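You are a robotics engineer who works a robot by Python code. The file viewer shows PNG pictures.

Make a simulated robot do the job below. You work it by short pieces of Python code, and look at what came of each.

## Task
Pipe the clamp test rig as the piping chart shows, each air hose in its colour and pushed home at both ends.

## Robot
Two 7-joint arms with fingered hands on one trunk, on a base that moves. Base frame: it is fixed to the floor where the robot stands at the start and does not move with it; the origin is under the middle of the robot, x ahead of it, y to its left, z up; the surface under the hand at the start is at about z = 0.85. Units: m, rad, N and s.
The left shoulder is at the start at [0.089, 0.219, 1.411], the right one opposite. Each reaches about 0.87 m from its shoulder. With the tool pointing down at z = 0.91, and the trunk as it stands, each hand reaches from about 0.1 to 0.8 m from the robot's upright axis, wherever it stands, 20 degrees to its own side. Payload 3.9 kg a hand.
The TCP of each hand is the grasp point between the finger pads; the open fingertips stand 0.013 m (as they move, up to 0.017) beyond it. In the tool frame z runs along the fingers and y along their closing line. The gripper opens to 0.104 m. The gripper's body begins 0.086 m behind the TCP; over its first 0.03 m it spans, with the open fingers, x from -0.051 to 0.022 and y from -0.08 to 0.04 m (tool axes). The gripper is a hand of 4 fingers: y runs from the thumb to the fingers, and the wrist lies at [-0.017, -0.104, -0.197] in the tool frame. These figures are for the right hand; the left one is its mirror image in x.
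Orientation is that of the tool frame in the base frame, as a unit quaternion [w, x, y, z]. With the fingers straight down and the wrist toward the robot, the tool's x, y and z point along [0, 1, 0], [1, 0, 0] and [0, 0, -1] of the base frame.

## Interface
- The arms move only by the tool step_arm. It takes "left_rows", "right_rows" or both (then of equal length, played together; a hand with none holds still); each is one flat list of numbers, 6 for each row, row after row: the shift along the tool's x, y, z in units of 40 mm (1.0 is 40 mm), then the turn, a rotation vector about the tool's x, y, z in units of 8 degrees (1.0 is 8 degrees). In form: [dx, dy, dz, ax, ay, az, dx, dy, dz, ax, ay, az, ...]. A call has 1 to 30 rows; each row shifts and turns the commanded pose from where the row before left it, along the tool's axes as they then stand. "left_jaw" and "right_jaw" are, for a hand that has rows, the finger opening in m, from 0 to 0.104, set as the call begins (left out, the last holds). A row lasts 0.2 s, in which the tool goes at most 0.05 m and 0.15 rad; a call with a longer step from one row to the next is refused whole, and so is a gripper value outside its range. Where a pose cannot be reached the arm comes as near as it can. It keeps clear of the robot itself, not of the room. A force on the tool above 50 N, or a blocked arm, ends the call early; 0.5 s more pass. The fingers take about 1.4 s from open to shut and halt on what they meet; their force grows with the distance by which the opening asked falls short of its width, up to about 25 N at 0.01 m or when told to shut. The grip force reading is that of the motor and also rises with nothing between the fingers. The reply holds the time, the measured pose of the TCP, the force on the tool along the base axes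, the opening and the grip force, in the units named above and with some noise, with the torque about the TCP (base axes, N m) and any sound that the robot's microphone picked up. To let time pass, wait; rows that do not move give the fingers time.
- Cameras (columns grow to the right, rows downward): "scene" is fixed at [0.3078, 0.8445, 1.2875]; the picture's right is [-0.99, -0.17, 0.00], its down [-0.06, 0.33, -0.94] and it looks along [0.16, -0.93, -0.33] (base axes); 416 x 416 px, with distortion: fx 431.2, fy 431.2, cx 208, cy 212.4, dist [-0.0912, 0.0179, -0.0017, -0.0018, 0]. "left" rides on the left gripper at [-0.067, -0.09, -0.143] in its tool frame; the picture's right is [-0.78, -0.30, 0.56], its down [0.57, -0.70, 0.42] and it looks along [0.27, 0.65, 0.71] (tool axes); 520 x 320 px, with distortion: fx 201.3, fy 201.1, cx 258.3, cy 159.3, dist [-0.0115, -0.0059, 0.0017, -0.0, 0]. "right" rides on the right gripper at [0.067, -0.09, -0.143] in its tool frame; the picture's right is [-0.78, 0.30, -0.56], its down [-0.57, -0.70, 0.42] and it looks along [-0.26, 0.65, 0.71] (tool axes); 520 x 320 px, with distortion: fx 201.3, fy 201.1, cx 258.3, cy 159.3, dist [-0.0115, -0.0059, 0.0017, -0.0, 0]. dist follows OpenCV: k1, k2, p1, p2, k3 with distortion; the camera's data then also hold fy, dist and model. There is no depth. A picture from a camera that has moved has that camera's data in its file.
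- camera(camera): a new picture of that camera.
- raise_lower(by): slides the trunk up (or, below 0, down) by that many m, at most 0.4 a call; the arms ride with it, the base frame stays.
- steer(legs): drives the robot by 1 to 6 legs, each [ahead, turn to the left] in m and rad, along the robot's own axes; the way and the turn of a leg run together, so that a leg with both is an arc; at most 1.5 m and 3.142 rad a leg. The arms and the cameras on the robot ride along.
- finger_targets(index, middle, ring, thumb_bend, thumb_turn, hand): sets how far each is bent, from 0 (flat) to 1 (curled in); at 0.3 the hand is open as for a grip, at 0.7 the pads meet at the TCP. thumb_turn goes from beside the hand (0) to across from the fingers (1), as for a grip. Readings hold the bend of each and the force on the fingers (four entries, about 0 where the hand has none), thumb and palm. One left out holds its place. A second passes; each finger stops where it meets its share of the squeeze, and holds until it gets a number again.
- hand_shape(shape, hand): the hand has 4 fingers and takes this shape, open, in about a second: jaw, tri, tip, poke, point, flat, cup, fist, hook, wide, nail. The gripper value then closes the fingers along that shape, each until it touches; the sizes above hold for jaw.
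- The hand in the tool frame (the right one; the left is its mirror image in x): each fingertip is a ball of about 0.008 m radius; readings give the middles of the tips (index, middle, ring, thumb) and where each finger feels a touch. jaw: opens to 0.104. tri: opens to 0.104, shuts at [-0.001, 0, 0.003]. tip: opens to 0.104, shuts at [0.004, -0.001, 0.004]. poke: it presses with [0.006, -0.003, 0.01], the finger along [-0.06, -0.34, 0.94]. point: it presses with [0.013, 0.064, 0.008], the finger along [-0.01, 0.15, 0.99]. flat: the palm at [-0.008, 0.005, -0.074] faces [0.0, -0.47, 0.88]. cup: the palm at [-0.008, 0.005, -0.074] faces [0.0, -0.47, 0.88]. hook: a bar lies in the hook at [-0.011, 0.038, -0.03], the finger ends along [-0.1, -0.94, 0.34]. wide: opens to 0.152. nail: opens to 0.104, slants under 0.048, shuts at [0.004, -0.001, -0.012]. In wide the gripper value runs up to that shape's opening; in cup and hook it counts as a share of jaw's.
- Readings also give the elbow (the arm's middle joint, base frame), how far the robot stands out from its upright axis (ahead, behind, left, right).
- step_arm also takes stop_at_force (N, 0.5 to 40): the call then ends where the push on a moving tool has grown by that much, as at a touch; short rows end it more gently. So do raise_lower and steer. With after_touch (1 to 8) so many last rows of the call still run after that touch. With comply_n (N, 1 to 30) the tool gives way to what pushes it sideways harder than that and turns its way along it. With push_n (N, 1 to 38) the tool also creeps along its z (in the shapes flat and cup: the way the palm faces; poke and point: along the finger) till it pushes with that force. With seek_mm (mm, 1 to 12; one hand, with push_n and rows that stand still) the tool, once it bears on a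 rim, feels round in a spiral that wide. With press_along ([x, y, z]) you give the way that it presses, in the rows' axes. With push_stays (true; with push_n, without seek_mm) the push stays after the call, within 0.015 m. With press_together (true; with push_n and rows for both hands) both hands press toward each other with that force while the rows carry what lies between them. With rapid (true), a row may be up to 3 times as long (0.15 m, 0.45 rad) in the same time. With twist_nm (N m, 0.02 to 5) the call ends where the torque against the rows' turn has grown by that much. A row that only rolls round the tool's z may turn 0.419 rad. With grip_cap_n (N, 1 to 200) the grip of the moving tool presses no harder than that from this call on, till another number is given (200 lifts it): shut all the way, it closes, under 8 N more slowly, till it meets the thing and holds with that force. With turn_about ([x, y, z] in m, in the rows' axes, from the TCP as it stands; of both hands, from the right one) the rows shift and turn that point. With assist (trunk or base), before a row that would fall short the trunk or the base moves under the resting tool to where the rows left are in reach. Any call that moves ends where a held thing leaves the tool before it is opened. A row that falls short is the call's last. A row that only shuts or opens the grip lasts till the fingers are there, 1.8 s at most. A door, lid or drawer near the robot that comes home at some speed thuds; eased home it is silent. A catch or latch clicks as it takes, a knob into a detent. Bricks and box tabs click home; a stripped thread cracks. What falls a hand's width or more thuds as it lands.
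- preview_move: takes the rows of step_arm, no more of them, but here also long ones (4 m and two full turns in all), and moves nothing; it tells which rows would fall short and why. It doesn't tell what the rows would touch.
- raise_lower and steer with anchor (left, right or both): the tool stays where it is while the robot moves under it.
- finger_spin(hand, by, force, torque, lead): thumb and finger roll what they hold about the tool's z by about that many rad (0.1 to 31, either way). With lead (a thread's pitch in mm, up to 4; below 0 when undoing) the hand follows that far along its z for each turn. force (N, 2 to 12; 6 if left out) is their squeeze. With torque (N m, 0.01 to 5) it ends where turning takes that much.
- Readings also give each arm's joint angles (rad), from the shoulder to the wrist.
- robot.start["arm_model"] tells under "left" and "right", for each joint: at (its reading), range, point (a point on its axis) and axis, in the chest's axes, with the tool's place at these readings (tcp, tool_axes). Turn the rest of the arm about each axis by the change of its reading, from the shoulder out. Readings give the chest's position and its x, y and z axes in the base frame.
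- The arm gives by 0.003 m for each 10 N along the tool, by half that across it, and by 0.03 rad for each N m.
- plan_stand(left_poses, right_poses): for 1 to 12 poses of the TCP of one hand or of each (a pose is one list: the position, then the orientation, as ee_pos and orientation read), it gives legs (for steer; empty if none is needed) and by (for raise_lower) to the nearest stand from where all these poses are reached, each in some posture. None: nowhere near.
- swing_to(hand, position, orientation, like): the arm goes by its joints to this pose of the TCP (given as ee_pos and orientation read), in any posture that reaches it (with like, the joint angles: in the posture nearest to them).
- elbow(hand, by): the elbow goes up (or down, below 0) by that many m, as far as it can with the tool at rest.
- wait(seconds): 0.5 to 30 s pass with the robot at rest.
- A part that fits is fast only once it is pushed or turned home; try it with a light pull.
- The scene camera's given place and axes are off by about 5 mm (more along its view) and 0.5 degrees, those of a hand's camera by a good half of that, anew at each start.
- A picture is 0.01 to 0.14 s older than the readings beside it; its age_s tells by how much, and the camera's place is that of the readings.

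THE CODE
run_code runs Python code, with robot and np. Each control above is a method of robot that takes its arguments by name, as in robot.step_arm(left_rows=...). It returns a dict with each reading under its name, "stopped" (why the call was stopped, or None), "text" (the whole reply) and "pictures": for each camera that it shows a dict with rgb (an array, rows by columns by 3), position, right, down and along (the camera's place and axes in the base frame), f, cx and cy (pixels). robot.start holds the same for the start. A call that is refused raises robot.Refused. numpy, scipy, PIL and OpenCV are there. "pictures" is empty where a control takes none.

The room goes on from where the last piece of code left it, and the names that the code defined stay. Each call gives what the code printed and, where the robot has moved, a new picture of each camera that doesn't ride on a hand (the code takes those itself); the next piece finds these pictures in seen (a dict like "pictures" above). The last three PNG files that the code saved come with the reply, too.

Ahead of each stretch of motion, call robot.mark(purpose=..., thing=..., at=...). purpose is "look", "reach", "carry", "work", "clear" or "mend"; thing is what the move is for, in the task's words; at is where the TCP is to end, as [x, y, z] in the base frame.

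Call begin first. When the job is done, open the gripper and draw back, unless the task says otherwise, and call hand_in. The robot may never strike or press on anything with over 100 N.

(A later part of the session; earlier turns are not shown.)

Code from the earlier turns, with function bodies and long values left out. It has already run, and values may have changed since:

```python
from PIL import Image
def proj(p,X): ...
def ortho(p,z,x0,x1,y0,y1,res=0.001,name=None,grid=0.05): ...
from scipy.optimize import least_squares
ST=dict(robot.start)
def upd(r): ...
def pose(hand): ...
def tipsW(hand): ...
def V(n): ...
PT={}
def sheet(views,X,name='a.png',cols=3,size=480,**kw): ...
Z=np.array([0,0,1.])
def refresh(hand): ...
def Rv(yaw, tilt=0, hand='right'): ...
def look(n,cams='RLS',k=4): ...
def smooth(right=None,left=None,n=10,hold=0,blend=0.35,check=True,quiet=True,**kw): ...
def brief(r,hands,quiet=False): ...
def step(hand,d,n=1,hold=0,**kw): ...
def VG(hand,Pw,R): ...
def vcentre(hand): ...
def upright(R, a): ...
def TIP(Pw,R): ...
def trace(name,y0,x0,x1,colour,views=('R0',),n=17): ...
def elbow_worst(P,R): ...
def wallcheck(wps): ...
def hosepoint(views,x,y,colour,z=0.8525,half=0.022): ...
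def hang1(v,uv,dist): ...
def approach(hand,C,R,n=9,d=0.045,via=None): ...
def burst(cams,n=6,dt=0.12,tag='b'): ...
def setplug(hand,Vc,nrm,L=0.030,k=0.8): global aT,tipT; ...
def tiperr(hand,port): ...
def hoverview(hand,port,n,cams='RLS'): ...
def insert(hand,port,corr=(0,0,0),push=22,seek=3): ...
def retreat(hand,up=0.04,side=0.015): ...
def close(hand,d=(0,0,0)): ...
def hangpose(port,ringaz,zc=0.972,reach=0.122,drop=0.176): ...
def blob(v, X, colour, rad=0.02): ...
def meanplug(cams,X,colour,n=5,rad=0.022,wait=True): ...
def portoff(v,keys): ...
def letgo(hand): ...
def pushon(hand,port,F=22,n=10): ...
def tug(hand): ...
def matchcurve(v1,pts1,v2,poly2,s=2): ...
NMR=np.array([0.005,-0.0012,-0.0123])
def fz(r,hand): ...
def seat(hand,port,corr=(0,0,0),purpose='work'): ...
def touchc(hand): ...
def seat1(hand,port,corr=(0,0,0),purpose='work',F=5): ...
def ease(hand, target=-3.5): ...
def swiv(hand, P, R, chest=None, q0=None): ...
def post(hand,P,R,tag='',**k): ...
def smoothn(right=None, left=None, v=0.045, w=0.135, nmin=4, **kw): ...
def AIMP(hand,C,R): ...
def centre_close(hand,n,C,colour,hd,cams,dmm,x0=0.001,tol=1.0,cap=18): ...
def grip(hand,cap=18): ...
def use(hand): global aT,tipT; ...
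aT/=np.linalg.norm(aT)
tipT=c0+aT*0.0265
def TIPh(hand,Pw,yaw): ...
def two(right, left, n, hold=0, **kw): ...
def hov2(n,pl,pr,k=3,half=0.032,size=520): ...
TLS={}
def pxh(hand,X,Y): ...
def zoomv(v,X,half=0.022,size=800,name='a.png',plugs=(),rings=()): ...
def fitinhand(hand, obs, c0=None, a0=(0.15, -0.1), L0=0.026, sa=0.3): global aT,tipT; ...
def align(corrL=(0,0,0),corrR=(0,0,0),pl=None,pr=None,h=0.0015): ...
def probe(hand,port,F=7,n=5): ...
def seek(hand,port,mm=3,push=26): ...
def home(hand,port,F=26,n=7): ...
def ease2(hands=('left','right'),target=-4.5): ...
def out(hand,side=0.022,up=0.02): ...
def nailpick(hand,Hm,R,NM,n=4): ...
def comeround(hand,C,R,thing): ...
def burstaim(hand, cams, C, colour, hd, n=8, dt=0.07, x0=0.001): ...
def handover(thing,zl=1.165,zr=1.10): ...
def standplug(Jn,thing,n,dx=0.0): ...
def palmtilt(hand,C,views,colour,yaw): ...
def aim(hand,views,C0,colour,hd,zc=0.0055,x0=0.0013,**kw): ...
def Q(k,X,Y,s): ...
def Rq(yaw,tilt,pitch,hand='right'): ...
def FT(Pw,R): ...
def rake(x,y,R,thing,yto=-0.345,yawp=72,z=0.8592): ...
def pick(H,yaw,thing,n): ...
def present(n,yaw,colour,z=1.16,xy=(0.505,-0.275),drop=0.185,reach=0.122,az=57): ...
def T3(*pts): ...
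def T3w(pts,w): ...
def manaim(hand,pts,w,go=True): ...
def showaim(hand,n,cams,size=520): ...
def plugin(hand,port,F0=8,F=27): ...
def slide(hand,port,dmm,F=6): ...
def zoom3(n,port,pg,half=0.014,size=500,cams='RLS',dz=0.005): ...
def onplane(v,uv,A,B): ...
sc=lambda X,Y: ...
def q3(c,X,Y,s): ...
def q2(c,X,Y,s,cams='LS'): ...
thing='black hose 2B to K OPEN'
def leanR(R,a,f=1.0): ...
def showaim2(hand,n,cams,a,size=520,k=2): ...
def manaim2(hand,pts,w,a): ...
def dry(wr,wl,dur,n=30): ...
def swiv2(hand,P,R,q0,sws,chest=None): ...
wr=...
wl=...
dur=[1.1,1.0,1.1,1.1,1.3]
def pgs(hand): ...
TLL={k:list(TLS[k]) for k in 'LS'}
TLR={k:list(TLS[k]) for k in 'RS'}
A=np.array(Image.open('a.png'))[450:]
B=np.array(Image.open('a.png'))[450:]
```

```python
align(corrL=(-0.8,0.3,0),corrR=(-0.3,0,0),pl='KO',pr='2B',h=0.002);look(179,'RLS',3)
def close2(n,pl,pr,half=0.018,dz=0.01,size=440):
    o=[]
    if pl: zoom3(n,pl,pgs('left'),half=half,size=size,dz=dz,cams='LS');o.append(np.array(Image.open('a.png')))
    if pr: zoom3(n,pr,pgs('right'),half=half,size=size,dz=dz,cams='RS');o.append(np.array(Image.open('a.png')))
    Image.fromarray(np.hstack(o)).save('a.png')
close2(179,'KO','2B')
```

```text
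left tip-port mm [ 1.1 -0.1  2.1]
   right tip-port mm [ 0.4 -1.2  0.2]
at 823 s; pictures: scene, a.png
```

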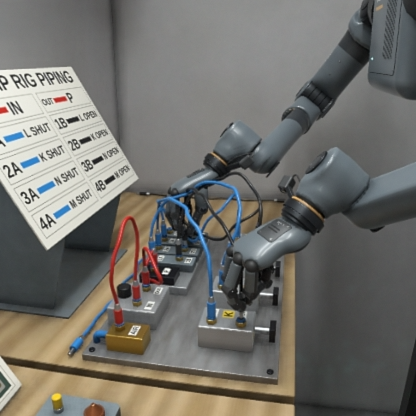

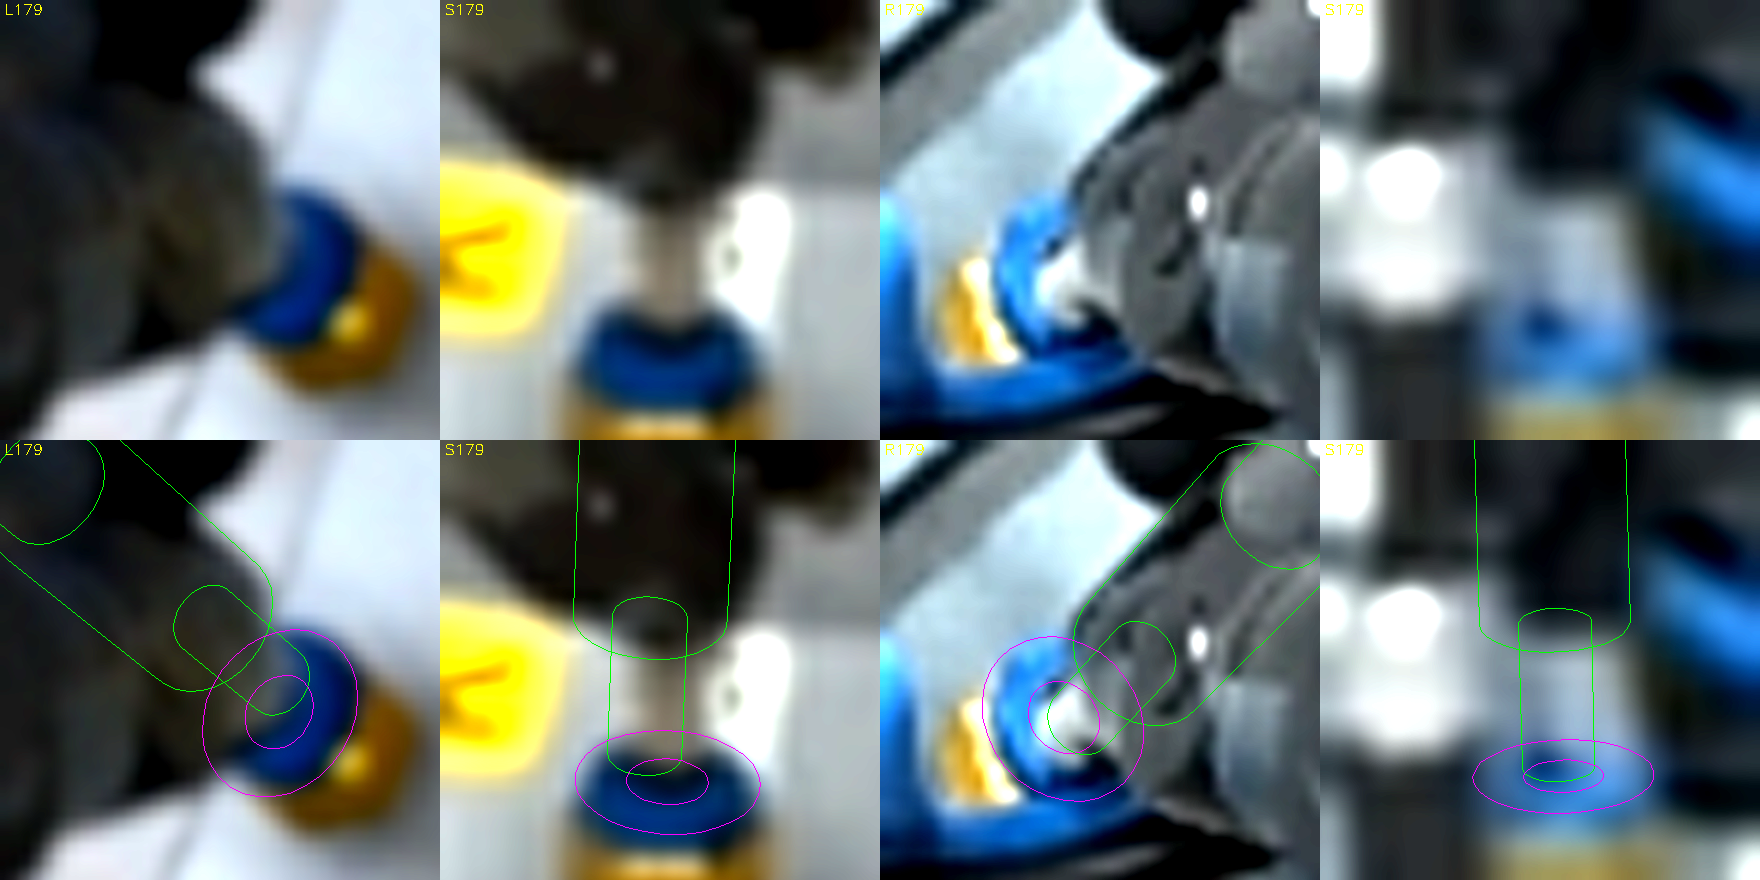

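```python
step('right',[0.0016,0.0,0.0004],n=1,hold=1)
okr=plugin('right','2B');okl=plugin('left','KO');print(okr,okl)
```

```text
823.4 right [0.4938, 0.013, 0.9439] F [0.8, 1.5, 0.5] open 0.0002 grip 18.0 ff [11.3, 11.6, 0.0, 0.0, 17.9, 0.1]
  824.6 right [0.4959, 0.0153, 0.9405] F [2.7, -1.1, 6.2] open 0.0002 grip 17.7 ff [11.7, 13.5, 0.0, 0.0, 18.3, 0.0]
  dt 1.2 tip-port mm [ 2.5 -0.6 -4.8]
   mean F [1.61, 0.45, 3.76] touch centre [-0.3  2.7  5. ]
  826.2 right [0.4949, 0.0163, 0.9323] F [-2.5, -3.5, 25.9] open 0.0005 grip 18.0 ff [12.6, 17.4, 0.0, 0.1, 25.6, 0.0]
  tip-port mm [  2.7   0.4 -11.7]
  >> ['heard: snap']
  827.5 left [0.3436, 0.2766, 0.9464] F [-0.6, -0.4, 7.6] open 0.0031 grip 18.2 ff [11.9, 14.9, 0.0, 0.0, 18.2, 0.1]
  dt 1.3 tip-port mm [ 0.4 -0.6 -0. ]
   mean F [-0.24, 0.22, 5.45] touch centre [0.9 4.  4.3]
  not in
False False
at 827 s; pictures: scene
```

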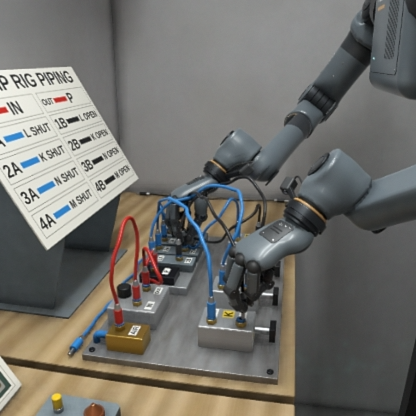

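```python
use('right');print((tiperr('right','2B')*1000).round(1),ST['right_force']);look(180,'RLS',3);close2(180,'KO','2B')
```

```text
[  2.4  -0.3 -14.8] [-1.6, -2.2, 19.8]
at 827 s; pictures: a.png
```

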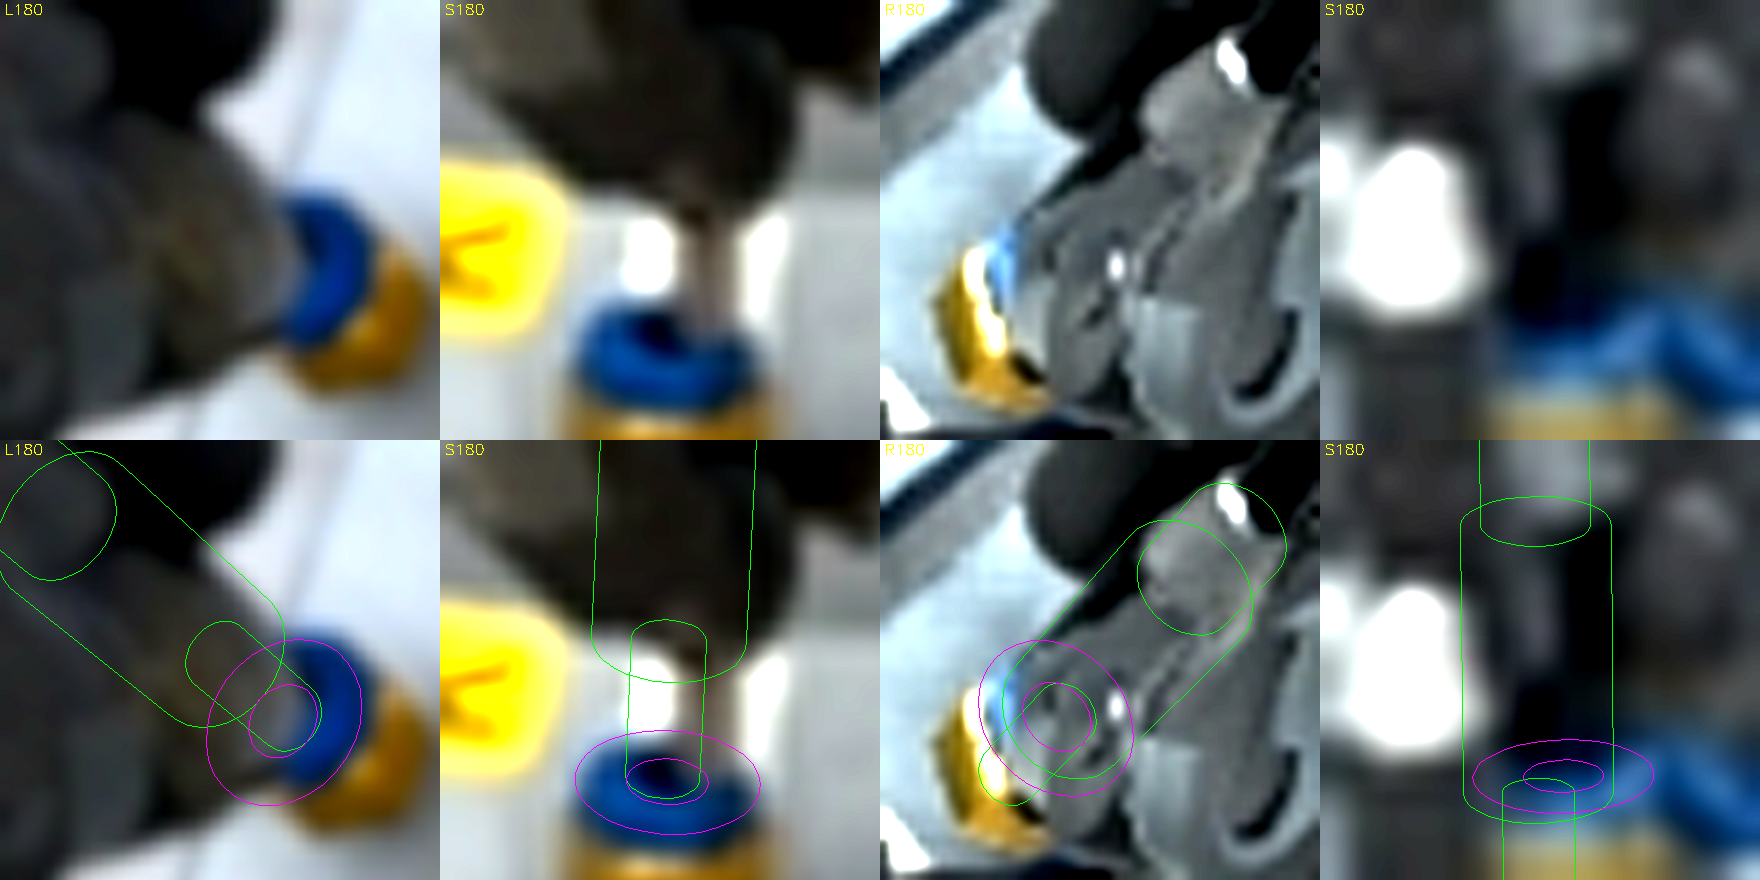

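```python
step('left',[0.0032,0.0,0.0008],n=2,hold=1);use('left');print((tiperr('left','KO')*1000).round(1));look(181,'LS',3);close2(181,'KO',None)
```

```text
  828.1 left [0.3452, 0.276, 0.9455] F [-2.2, 0.4, 6.0] open 0.0031 grip 18.1 ff [12.2, 15.3, 0.1, 0.0, 18.8, 0.1]
[ 0.7 -1.8 -1. ]
at 828 s; pictures: scene, a.png
```

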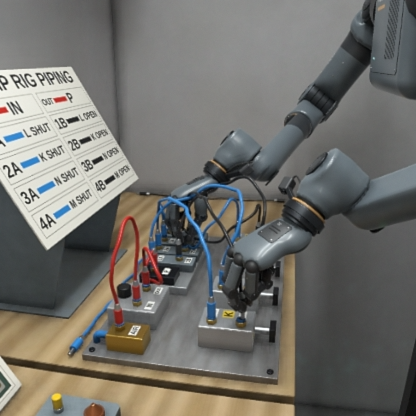

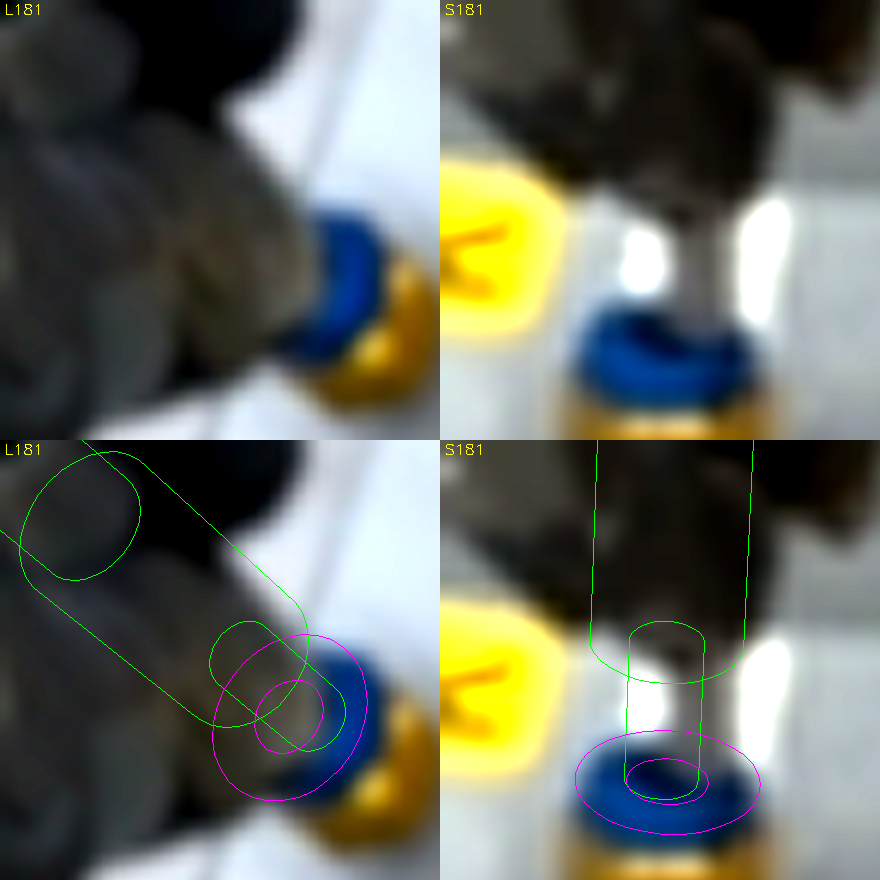

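```python
step('left',[0.0,0.0,0.0045],n=1,hold=2);use('left');print((tiperr('left','KO')*1000).round(1),touchc('left'));look(182,'LS',3)
zoom3(182,'KO',pgs('left'),half=0.026,size=600,dz=0.018,cams='LS')
```

```text
829.6 left [0.3487, 0.2771, 0.946] F [0.1, 0.2, -0.4] open 0.003 grip 17.8 ff [11.5, 13.8, 0.1, 0.0, 16.6, 0.0]
[ 3.2 -1.5 -0.4] [0.0014 0.0037 0.0037]
at 830 s; pictures: scene, a.png
```

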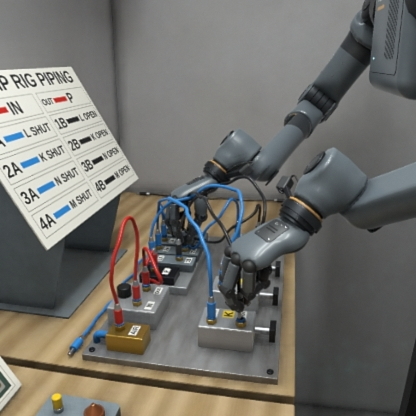

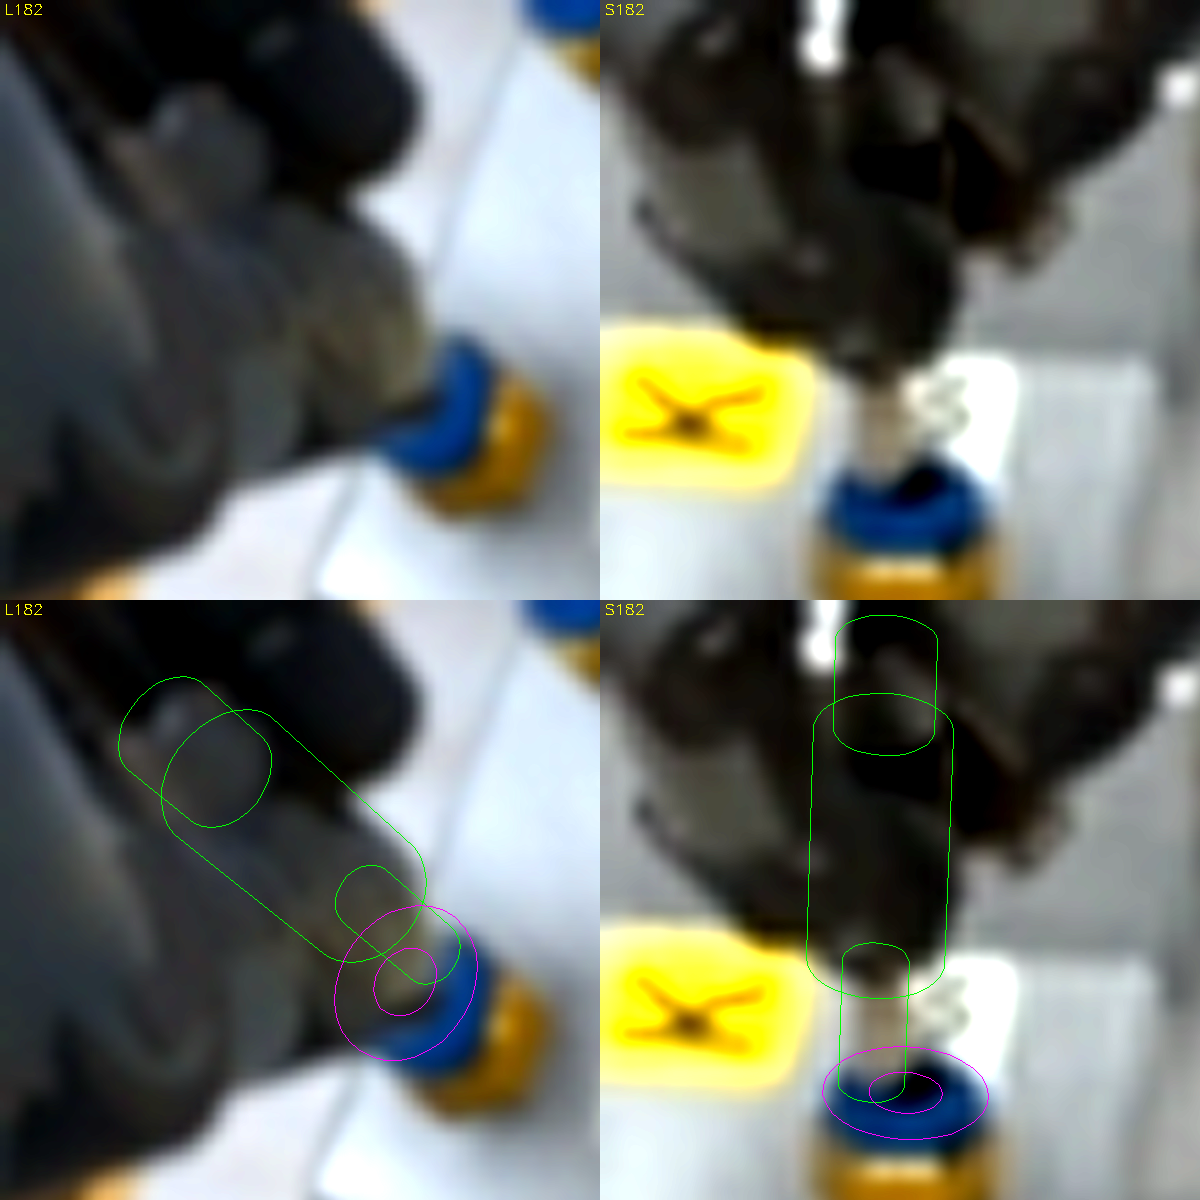

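```python
def reloff(port,obs,cams='LS',zs=1.5,z0=1.0):
    # obs: {cam:(tipXY,holeXY)} in the zoom tiles; gives tip minus hole in mm
    def f(d):
        o=[]
        for c,(t,h) in obs.items():
            v,a,_=q2(c,*t,0,cams);_,b,_=q2(c,*h,0,cams);p=V(v);X=PT[port];sc_=np.linalg.norm(X-p['position'])/p['f']*1000
            o+=list(((proj(p,X+d*0.001)[0]-proj(p,X)[0])-(np.array(a)-b))*sc_/0.6)
        return np.r_[o,(d[2]-z0)/zs]
    s=least_squares(f,np.zeros(3));print('tip-hole mm',s.x.round(1),s.fun.round(1));return s.x
reloff('KO',{'L':((405,372),(420,392)),'S':((885,474),(906,488))});reloff('KO',{'L':((418,362),(420,392)),'S':((885,474),(906,488))});print(pose('left')[1]@aT)
```

```text
tip-hole mm [1.4 1.1 1.8] [ 0.3 -0.6  0.7  0.4  0.5]
tip-hole mm [2.1 0.3 1.5] [-0.   0.3 -0.3 -0.   0.3]
[ 0.0021  0.0007 -1.    ]
at 830 s; pictures: none, as the robot has not moved
```

```python
step('left',[-0.0017,-0.0007,0.0],n=1,hold=1)
use('left');z0=tiperr('left','KO')[2]*1000;print(z0)
dz=probe('left','KO',F=6)
if dz<z0-4.0: okl=home('left','KO',F=27)
else: okl=seek('left','KO',mm=2.5,push=28)
print(okl)
```

```text
830.2 left [0.3473, 0.2762, 0.9471] F [-0.1, 0.1, -0.1] open 0.003 grip 18.8 ff [11.4, 13.9, 0.0, 0.0, 16.6, 0.1]
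0.31633230674421586
  831.5 left [0.3481, 0.2745, 0.9447] F [-0.2, 0.7, 6.6] open 0.0024 grip 17.7 ff [11.8, 15.6, 0.0, 0.0, 18.4, 0.0]
  dt 1.3 tip-port mm [ 4.1 -3.1 -2.6]
   mean F [-0.54, 0.55, 4.73] touch centre [2.1 4.3 3.5]
  >> ['the left tool went since the first touch: [-0.002, 0.0007, -0.0151]', 'heard: snap', 'stopped in row 5 (left hand): it sank and bears again, or is held from two sides; the commanded pose is now the measured one']
  837.6 left [0.3455, 0.2746, 0.9303] F [-4.5, -0.4, 5.6] open 0.0035 grip 17.6 ff [12.2, 15.5, 0.0, 0.0, 20.2, 0.0]
  dt 6.1 tip-port mm [  2.6  -0.6 -15.8] touch centre [1.9 4.4 3.1]
True
at 838 s; pictures: scene
```

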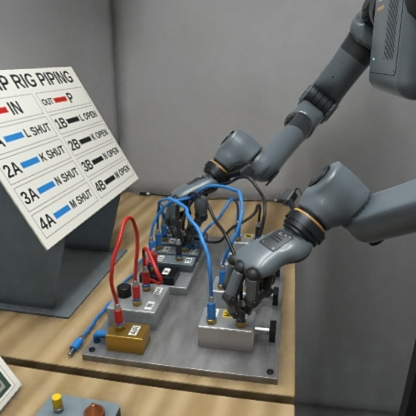

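```python
ok=ease2();print(ok)
if ok:
    robot.mark(purpose='clear',thing=thing,at=[0.51,0.01,1.13])
    r=upd(robot.step_arm(left_rows=[0]*6,left_jaw=0.026,right_rows=[0]*6,right_jaw=0.024));brief(r,('right','left'))
look(183,'RLS',2);X=np.array([0.49,-0.01,0.98]);sheet(['R183','S183'],X,size=700,half=0.11,gain=1.5)
```

```text
left up 4.2 F -2.0 z 0.9305
   right up 3.6 F 0.5 z 0.9301
   left up 1.4 F -3.1 z 0.9307
   right up 3.5 F -5.1 z 0.9306
True
  842.1 right [0.4943, 0.0141, 0.931] F [-0.2, 1.3, 1.3] open 0.0243 grip 0.1 ff [0.0, 0.0, 0.1, 0.0, 0.0, 0.0]
  842.1 left [0.3451, 0.2762, 0.9318] F [0.2, 0.5, 0.1] open 0.0269 grip 0.0 ff [0.0, 0.1, 0.1, 0.1, 0.0, 0.0]
at 842 s; pictures: scene, a.png
```

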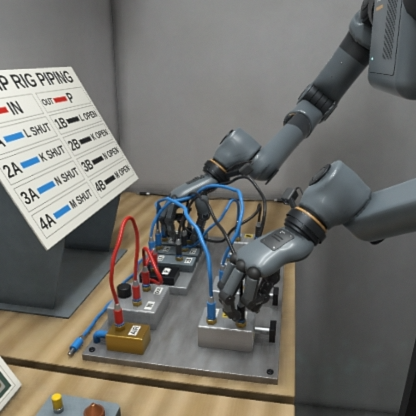

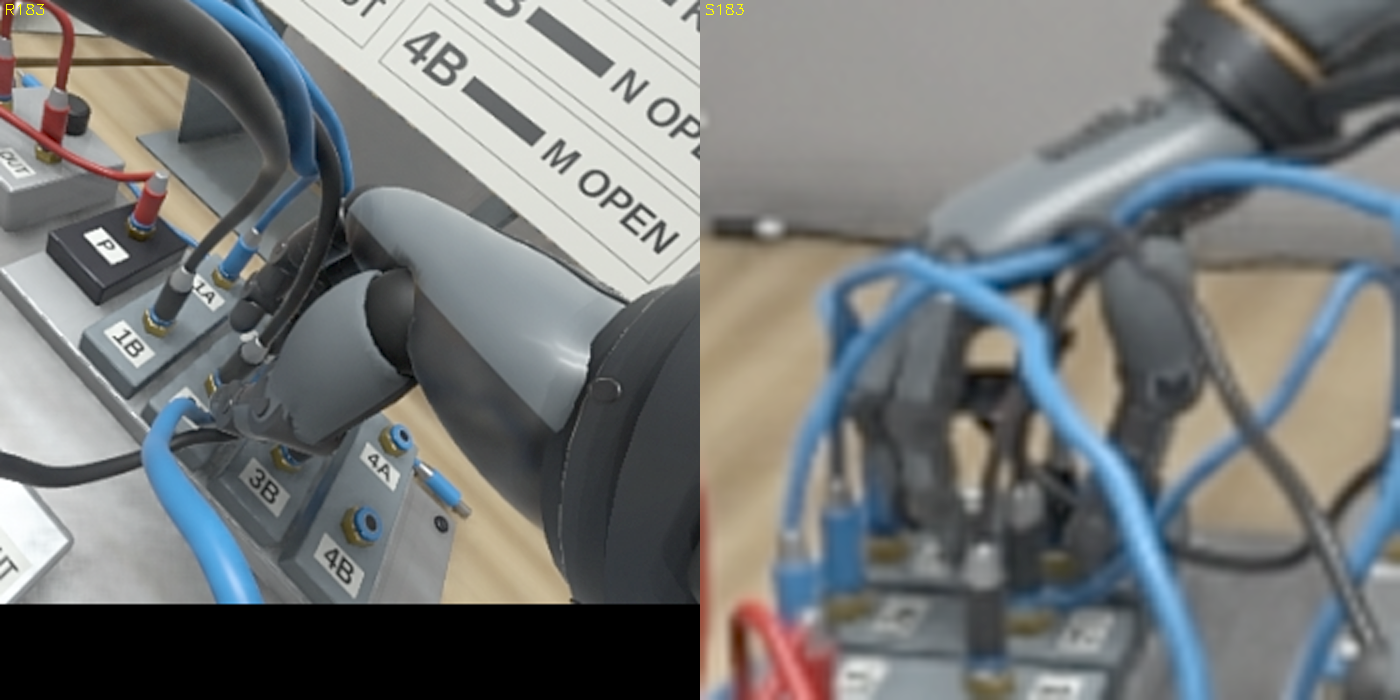

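```python
HP=[((0.012,0.059,0.003),0.009),((0.012,0.062,-0.04),0.012),((0.012,0.04,-0.085),0.016),((-0.011,0.04,-0.085),0.016),((-0.035,0.035,-0.085),0.016),((-0.035,0.035,-0.045),0.012),((-0.011,0.04,-0.042),0.012),((-0.051,0.04,-0.086),0.0),((-0.051,0.04,-0.116),0.0),((-0.051,-0.08,-0.116),0),((-0.017,-0.104,-0.197),0.055),((0.067,-0.09,-0.143),0.02),((0,-0.06,0.001),0.01)]
for y_,t_,p_ in[(-25,30,25),(-35,30,25),(-45,25,20),(-55,22,18),(-40,30,28)]:
    R_=Rq(y_,t_,p_);P_,_=FT([0.54,-0.508,0.8592],R_);W=[(P_+R_@np.array(q),r_) for q,r_ in HP]
    print((y_,t_,p_),'min y',np.round([w[1]-r_ for w,r_ in W],3),'min z',round(min(w[2]-r_ for w,r_ in W[1:]),3),np.round(elbow_worst(P_,R_),3))
```

```text
(-25, 30, 25) min y [-0.517 -0.512 -0.493 -0.511 -0.527 -0.532 -0.517 -0.526 -0.519 -0.45  -0.446 -0.366 -0.459] min z 0.88 [-0.428 -0.391  0.576]
(-35, 30, 25) min y [-0.518 -0.517 -0.5   -0.516 -0.53  -0.531 -0.518 -0.529 -0.525 -0.442 -0.445 -0.367 -0.444] min z 0.88 [-0.411 -0.39   0.592]
(-45, 25, 20) min y [-0.518 -0.521 -0.507 -0.521 -0.533 -0.53  -0.519 -0.531 -0.53  -0.438 -0.449 -0.373 -0.435] min z 0.883 [-0.423 -0.394  0.583]
(-55, 22, 18) min y [-0.518 -0.525 -0.513 -0.525 -0.534 -0.528 -0.519 -0.531 -0.532 -0.431 -0.451 -0.381 -0.425] min z 0.884 [-0.42  -0.396  0.586]
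(-40, 30, 28) min y [-0.518 -0.521 -0.507 -0.522 -0.535 -0.532 -0.52  -0.533 -0.532 -0.442 -0.454 -0.375 -0.438] min z 0.878 [-0.391 -0.399  0.61 ]
at 842 s; pictures: none, as the robot has not moved
```

```python
for y_,t_,p_ in[(-25,38,22),(-25,42,20),(-20,40,22)]:
    R_=Rq(y_,t_,p_);P_,_=FT([0.54,-0.508,0.8592],R_);W=[(P_+R_@np.array(q),r_) for q,r_ in HP]
    print((y_,t_,p_),'min y',np.round([w[1]-r_ for w,r_ in W],3),'min z',round(min(w[2]-r_ for w,r_ in W[1:]),3),np.round(elbow_worst(P_,R_),3))
Rk=Rq(-22,40,22)
P,R=refresh('right')
wr=[(P+[0,-0.002,0.035],R),(P+[0.004,-0.008,0.135],R),VG('right',[0.55,-0.075,1.155],Rv(22,0)),VG('right',[0.59,-0.23,1.05],Rq(5,22,10)),FT([0.54,-0.503,0.90],Rk)]
wl=[out('left',0.018,0.025),VG('left',[0.385,0.325,1.03],Rv(28,-9,'left')),VG('left',[0.475,0.29,1.135],Rv(5,-7,'left')),VG('left',[0.535,0.15,1.175],Rv(-14,-6,'left')),VG('left',[0.545,-0.05,1.165],Rv(-18,-6,'left'))]
dur=[0.6,0.9,1.1,1.3,1.8];print(dry(wr,wl,dur))
```

```text
(-25, 38, 22) min y [-0.517 -0.507 -0.481 -0.498 -0.512 -0.522 -0.509 -0.51  -0.499 -0.427 -0.414 -0.347 -0.455] min z 0.877 [-0.414 -0.359  0.578]
(-25, 42, 20) min y [-0.517 -0.504 -0.475 -0.491 -0.504 -0.517 -0.505 -0.501 -0.489 -0.416 -0.399 -0.339 -0.454] min z 0.876 [-0.406 -0.344  0.58 ]
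(-20, 40, 22) min y [-0.517 -0.503 -0.476 -0.492 -0.507 -0.52  -0.507 -0.505 -0.492 -0.427 -0.409 -0.345 -0.461] min z 0.877 [-0.418 -0.354  0.572]
['   right max step 0.04 0.109', '   worst elbow -0.433', '   left max step 0.032 0.092', 'every row is in reach']
at 842 s; pictures: scene
```

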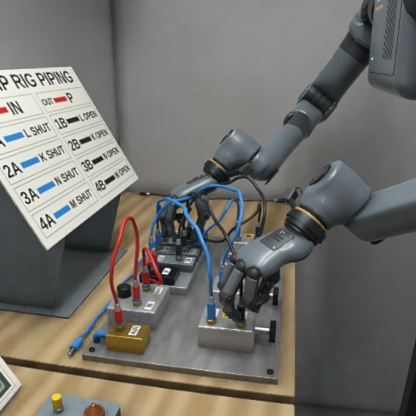

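```python
r=two(wr,wl,30,dur=dur,left_jaw=0.032)
r=upd(robot.hand_shape(shape='nail',hand='right'));brief(r,('right',));print(ST['stands out'],tipsW('right')[0],ST['right_joint angles'])
look(184,'RLS',2)
ortho(V('R184'),0.8525,0.28,0.80,-0.56,-0.36,res=0.0006,name='a.png');Image.fromarray(V('L184')['rgb']).resize((1040,640),Image.BICUBIC).save('b.png')
Image.fromarray(V('S184')['rgb'][140:390,90:320]).resize((920,1000),Image.BICUBIC).save('c.png')
```

```text
right max step 0.04 0.109
   worst elbow -0.433
   left max step 0.032 0.092
   plug distance [0.3  0.31 0.33 0.34 0.36 0.38 0.39 0.42 0.45 0.49]
  ELBOW near wall 0.515
  848.8 right [0.493, -0.4776, 0.9271] F [0.1, -0.3, -0.1] open 0.0256 grip 0.0 ff [0.1, 0.0, 0.1, 0.0, 0.0, 0.0]
  848.8 left [0.5455, -0.0516, 1.1715] F [-0.3, 0.1, 0.7] open 0.0312 grip 0.0 ff [0.0, 0.1, 0.0, 0.0, 0.0, 0.0]
   err right [ 0.   1.5 -0.2]
   err left [ 1.  -0.9  1.7]
  ELBOW near wall 0.515
  849.7 right [0.4933, -0.4776, 0.9271] F [-0.2, -0.4, 0.4] open 0.0911 grip 0.1 ff [0.1, 0.0, 0.0, 0.0, 0.1, 0.0]
[0.612, 0.235, 0.399, 0.515] [ 0.539  -0.5028  0.9011] [0.639, 1.031, -1.243, 1.41, 0.602, -1.449, 1.084]
at 850 s; pictures: scene, a.png, b.png, c.png
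```

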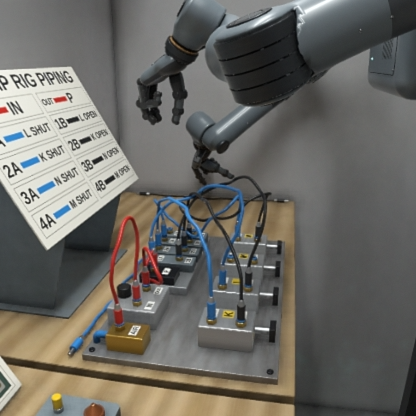

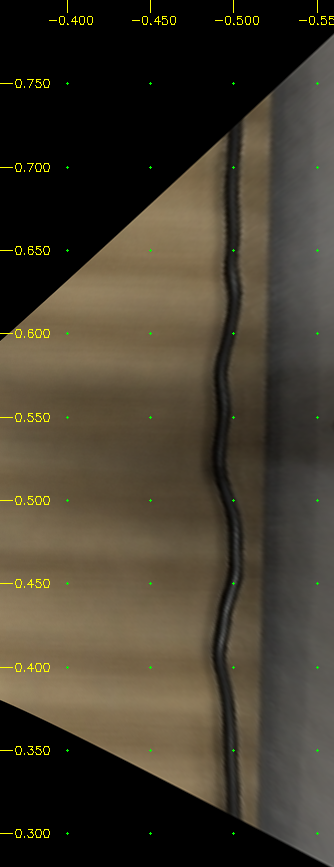

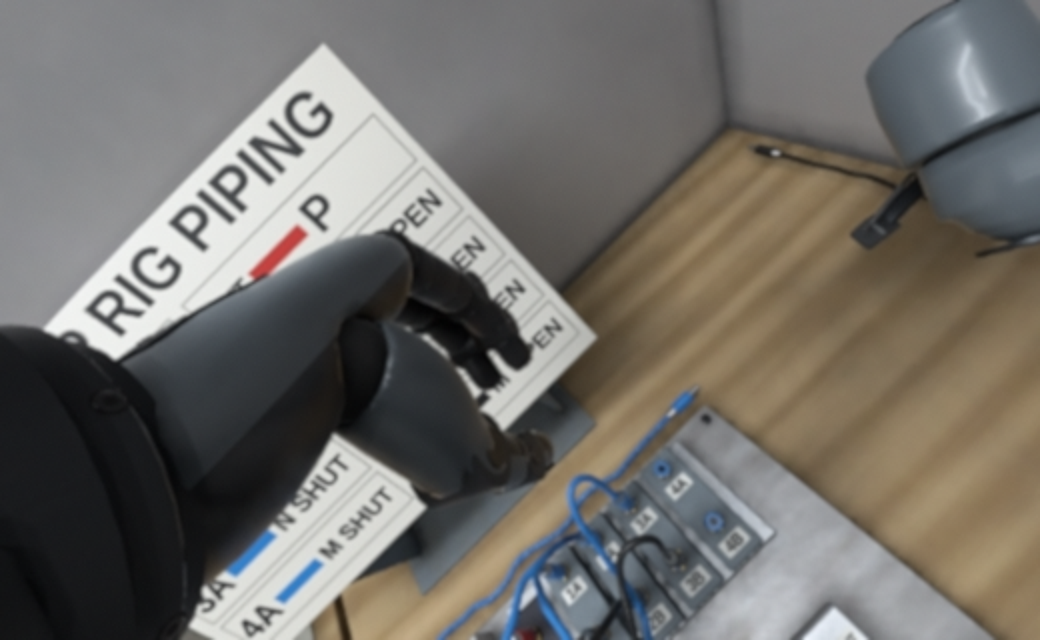

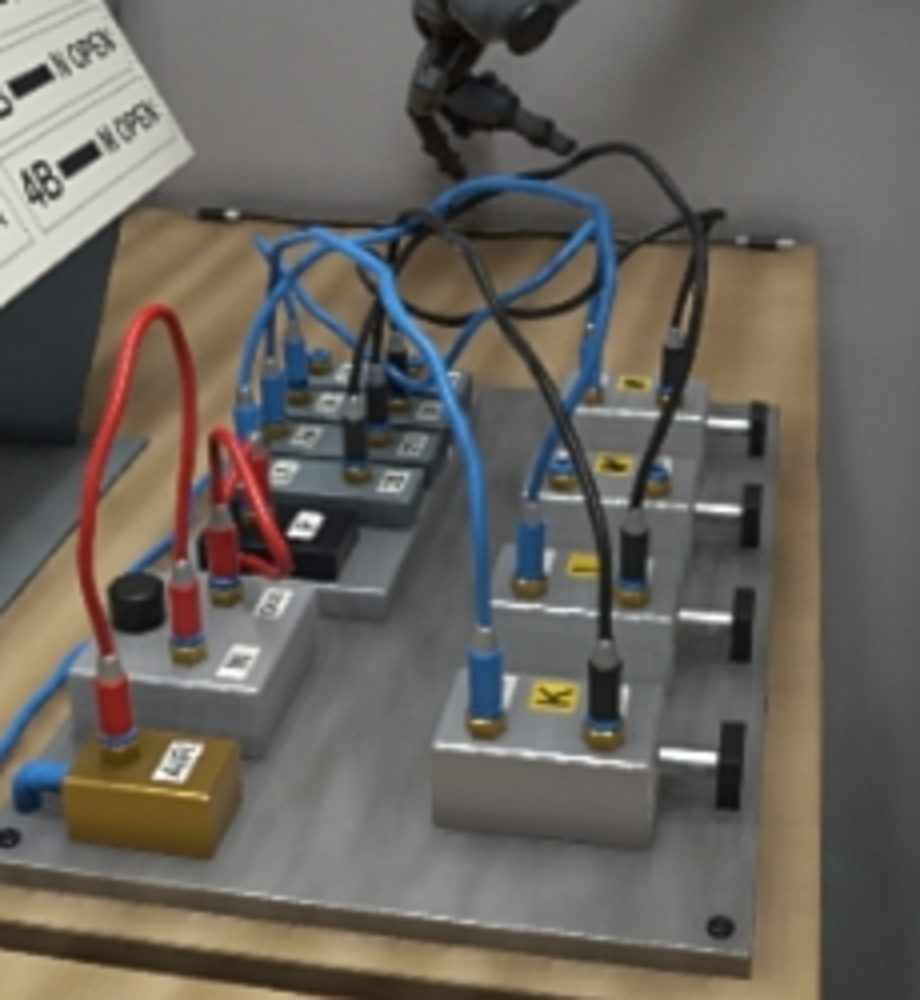

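```python
thing='black hose 4B to M OPEN'
x,y,z=0.532,-0.5085,0.8592;yto=-0.345
robot.mark(purpose='work',thing=thing+' drawn away from the wall',at=[float(v) for v in FT([x,yto,z],Rk)[0]])
smooth(right=[FT([x+0.002,y-0.001,0.875],Rk),FT([x,y,z],Rk)],n=6,hold=1);T=tipsW('right')[0];print('  tip',T,ST['right_force'],ST['stands out'][3])
assert abs(T[2]-z)<0.003 and abs(T[1]-y)<0.004 and abs(ST['right_force'][2])<2
R2=Rq(-12,32,24)
smoothn(right=[FT([x,y+0.004,z-0.0003],Rk),FT([x+0.004,yto,z],R2)],v=0.03,blend=0.1);print(tipsW('right')[0])
look(185,'RL',2);ortho(V('R185'),0.8525,0.28,0.80,-0.52,-0.22,res=0.0006,name='a.png')
```

```text
ELBOW near wall 0.522
  tip [ 0.5326 -0.5087  0.8604] [-0.8, 1.2, -0.5] 0.522
  rows 10
  err right [1.6 1.4 2.6] [-0.1  0.2  0.4]
[ 0.5376 -0.3428  0.8618]
at 854 s; pictures: scene, a.png
```

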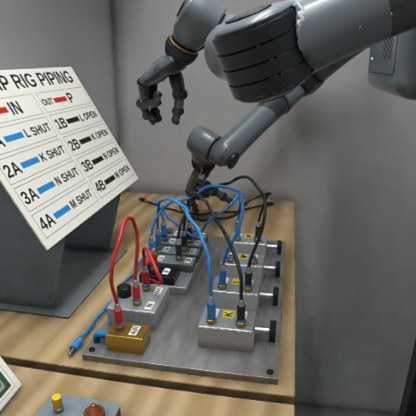

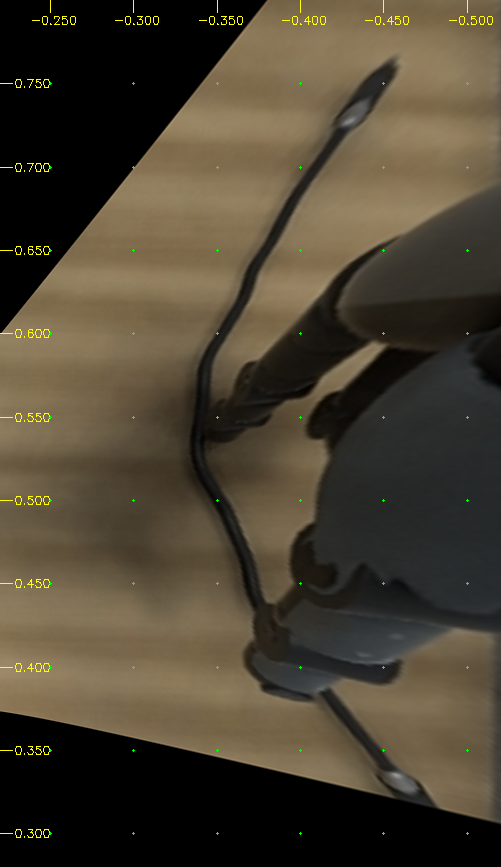

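```python
Rp=Rv(74);hov=(np.array([0.54,-0.339,0.8585+0.04])-Rp@NMR,Rp)
w=[FT([0.553,-0.349,0.886],R2),hov];assert wallcheck(w)>-0.465
robot.mark(purpose='reach',thing=thing,at=[float(v) for v in hov[0]])
smoothn(right=w,v=0.035,w=0.145,hold=1);look(186,'RL',2);print(ST['stands out'])
H,ang=hosepoint(['R186'],0.536,-0.339,'black',half=0.012);print(H,ang)
ortho(V('R186'),0.8525,0.35,0.73,-0.48,-0.22,res=0.0006,name='a.png')
```

```text
worst elbow y -0.46 wrist y -0.444 reach 0.499 0.602
  rows 25
  err right [-3.6 -2.2 -1.6] [ 0.2 -0.  -0.2]
[0.612, 0.235, 0.4, 0.503]
[ 0.536  -0.3446  0.8525] -5.5513695562753105
at 859 s; pictures: scene, a.png
```

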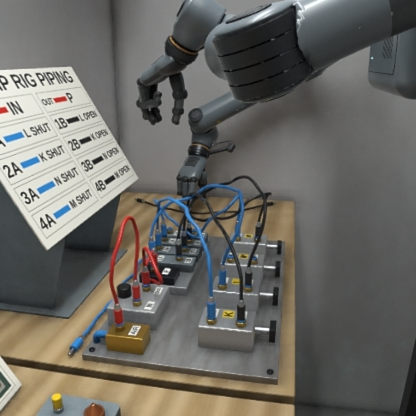

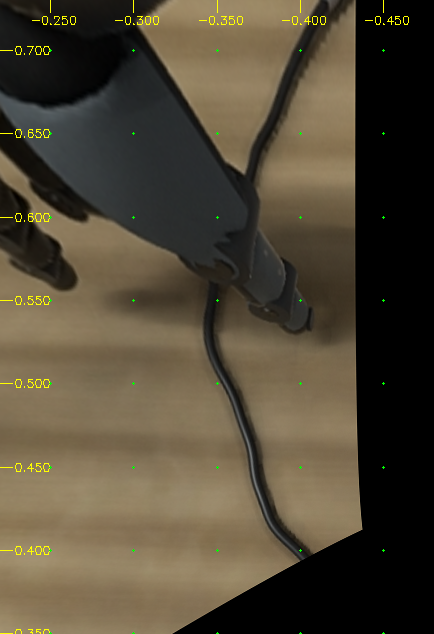

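```python
pick(H,74,thing,187)
```

```text
ELBOW near wall 0.506
  ELBOW near wall 0.506
  863.0 right [0.5429, -0.3434, 0.847] F [-0.4, 0.4, -0.2] open 0.0136 grip 0.1 ff [0.0, 0.0, 0.0, 0.0, 0.0, 0.0]
  tips [[0.5395, -0.3303, 0.8566], [0.5375, -0.3609, 0.859]] off [ 2.5 -1.1 -0.7]
  ELBOW near wall 0.506
  864.5 right [0.5434, -0.3437, 0.8471] F [-1.5, 0.2, 3.2] open 0.0001 grip 5.0 ff [0.0, 0.0, 0.0, 0.1, 2.1, 0.0]
  tip gap [0.0076 0.0171 0.0003]
  865.8 right [0.5434, -0.3419, 0.8747] F [0.1, -0.6, -0.3] open 0.0001 grip 5.0 ff [0.0, 0.0, 0.1, 0.0, 0.0, 0.0]
at 866 s; pictures: scene, a.png
```

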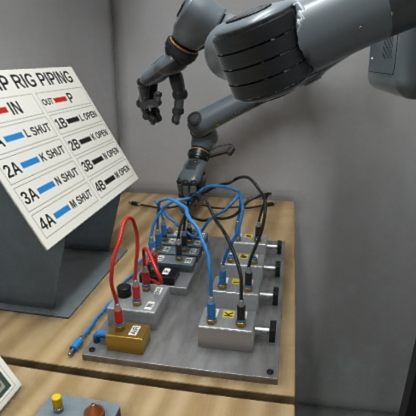

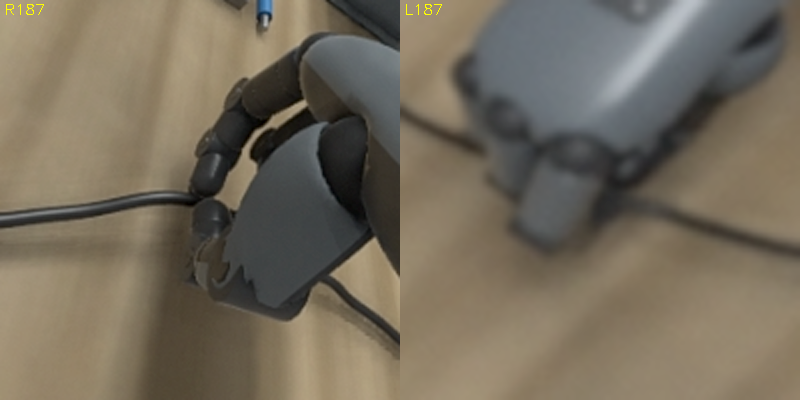

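```python
Ce=present(188,130,'black')
upd(robot.wait(seconds=0.5));look(189,'LS',1);upd(robot.wait(seconds=0.5));look(190,'LS',1)
sheet(['L188','L189','L190','S188','S189','S190'],Ce,size=450,half=0.06,gain=1.5,rings=[Ce])
```

```text
worst elbow y -0.453 wrist y -0.446 reach 0.527 0.604
  rows 23
  ELBOW near wall 0.524
[ 0.5723 -0.1711  0.9767]
at 877 s; pictures: scene, a.png
```

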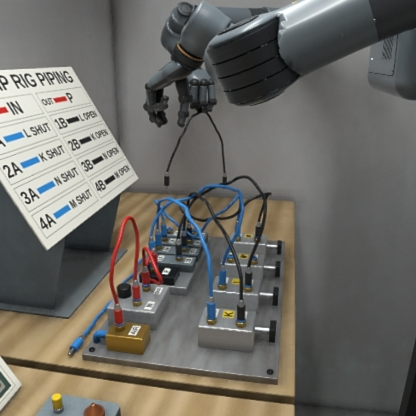

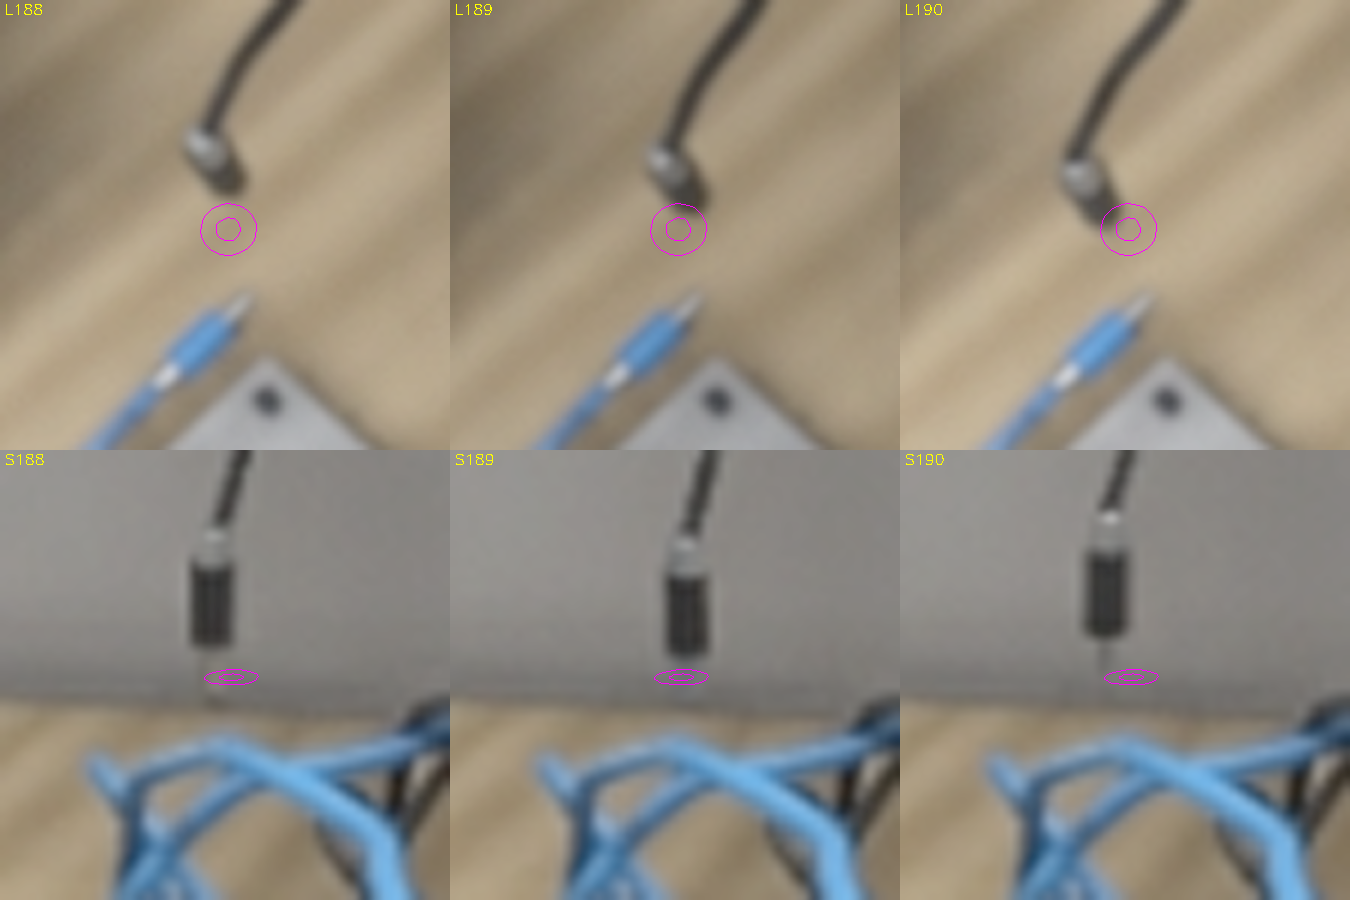

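```python
Cs=[T3(a_,b_) for a_,b_ in(((217,166),(211,606)),((679,182),(686,615)),((1093,195),(1106,594)))];C=np.mean(Cs,0);print(C)
aw=-Z;RL=Rv(-20,-8,'left')
comeround('left',C-RL[:,0]*0.0008,RL,'first plug of the '+thing);upd(robot.wait(seconds=2.5))
P,R=refresh('left');u=R.T@aw;Ct=P+R@np.array([0.0018+u[0]*0.002,0.0005,0.0055])
look(191,'LS',1);upd(robot.wait(seconds=0.5));look(192,'LS',1)
sheet(['L191','L192','S191','S192'],Ct,plugs=[(Ct,aw)],size=450,half=0.03,gain=1.8,cols=4)
```

```text
[ 0.5797 -0.18    0.9946] [array([-0.1, -0.1]), array([0.1, 0. ])]
[ 0.5735 -0.179   0.993 ] [array([0.6, 0.4]), array([-0.4, -0.2])]
[ 0.5771 -0.1688  1.0009] [array([-0.6, -0.4]), array([0.4, 0.2])]
[ 0.5768 -0.1759  0.9962]
  rows 11
  ELBOW near wall 0.524
at 883 s; pictures: scene, a.png
```

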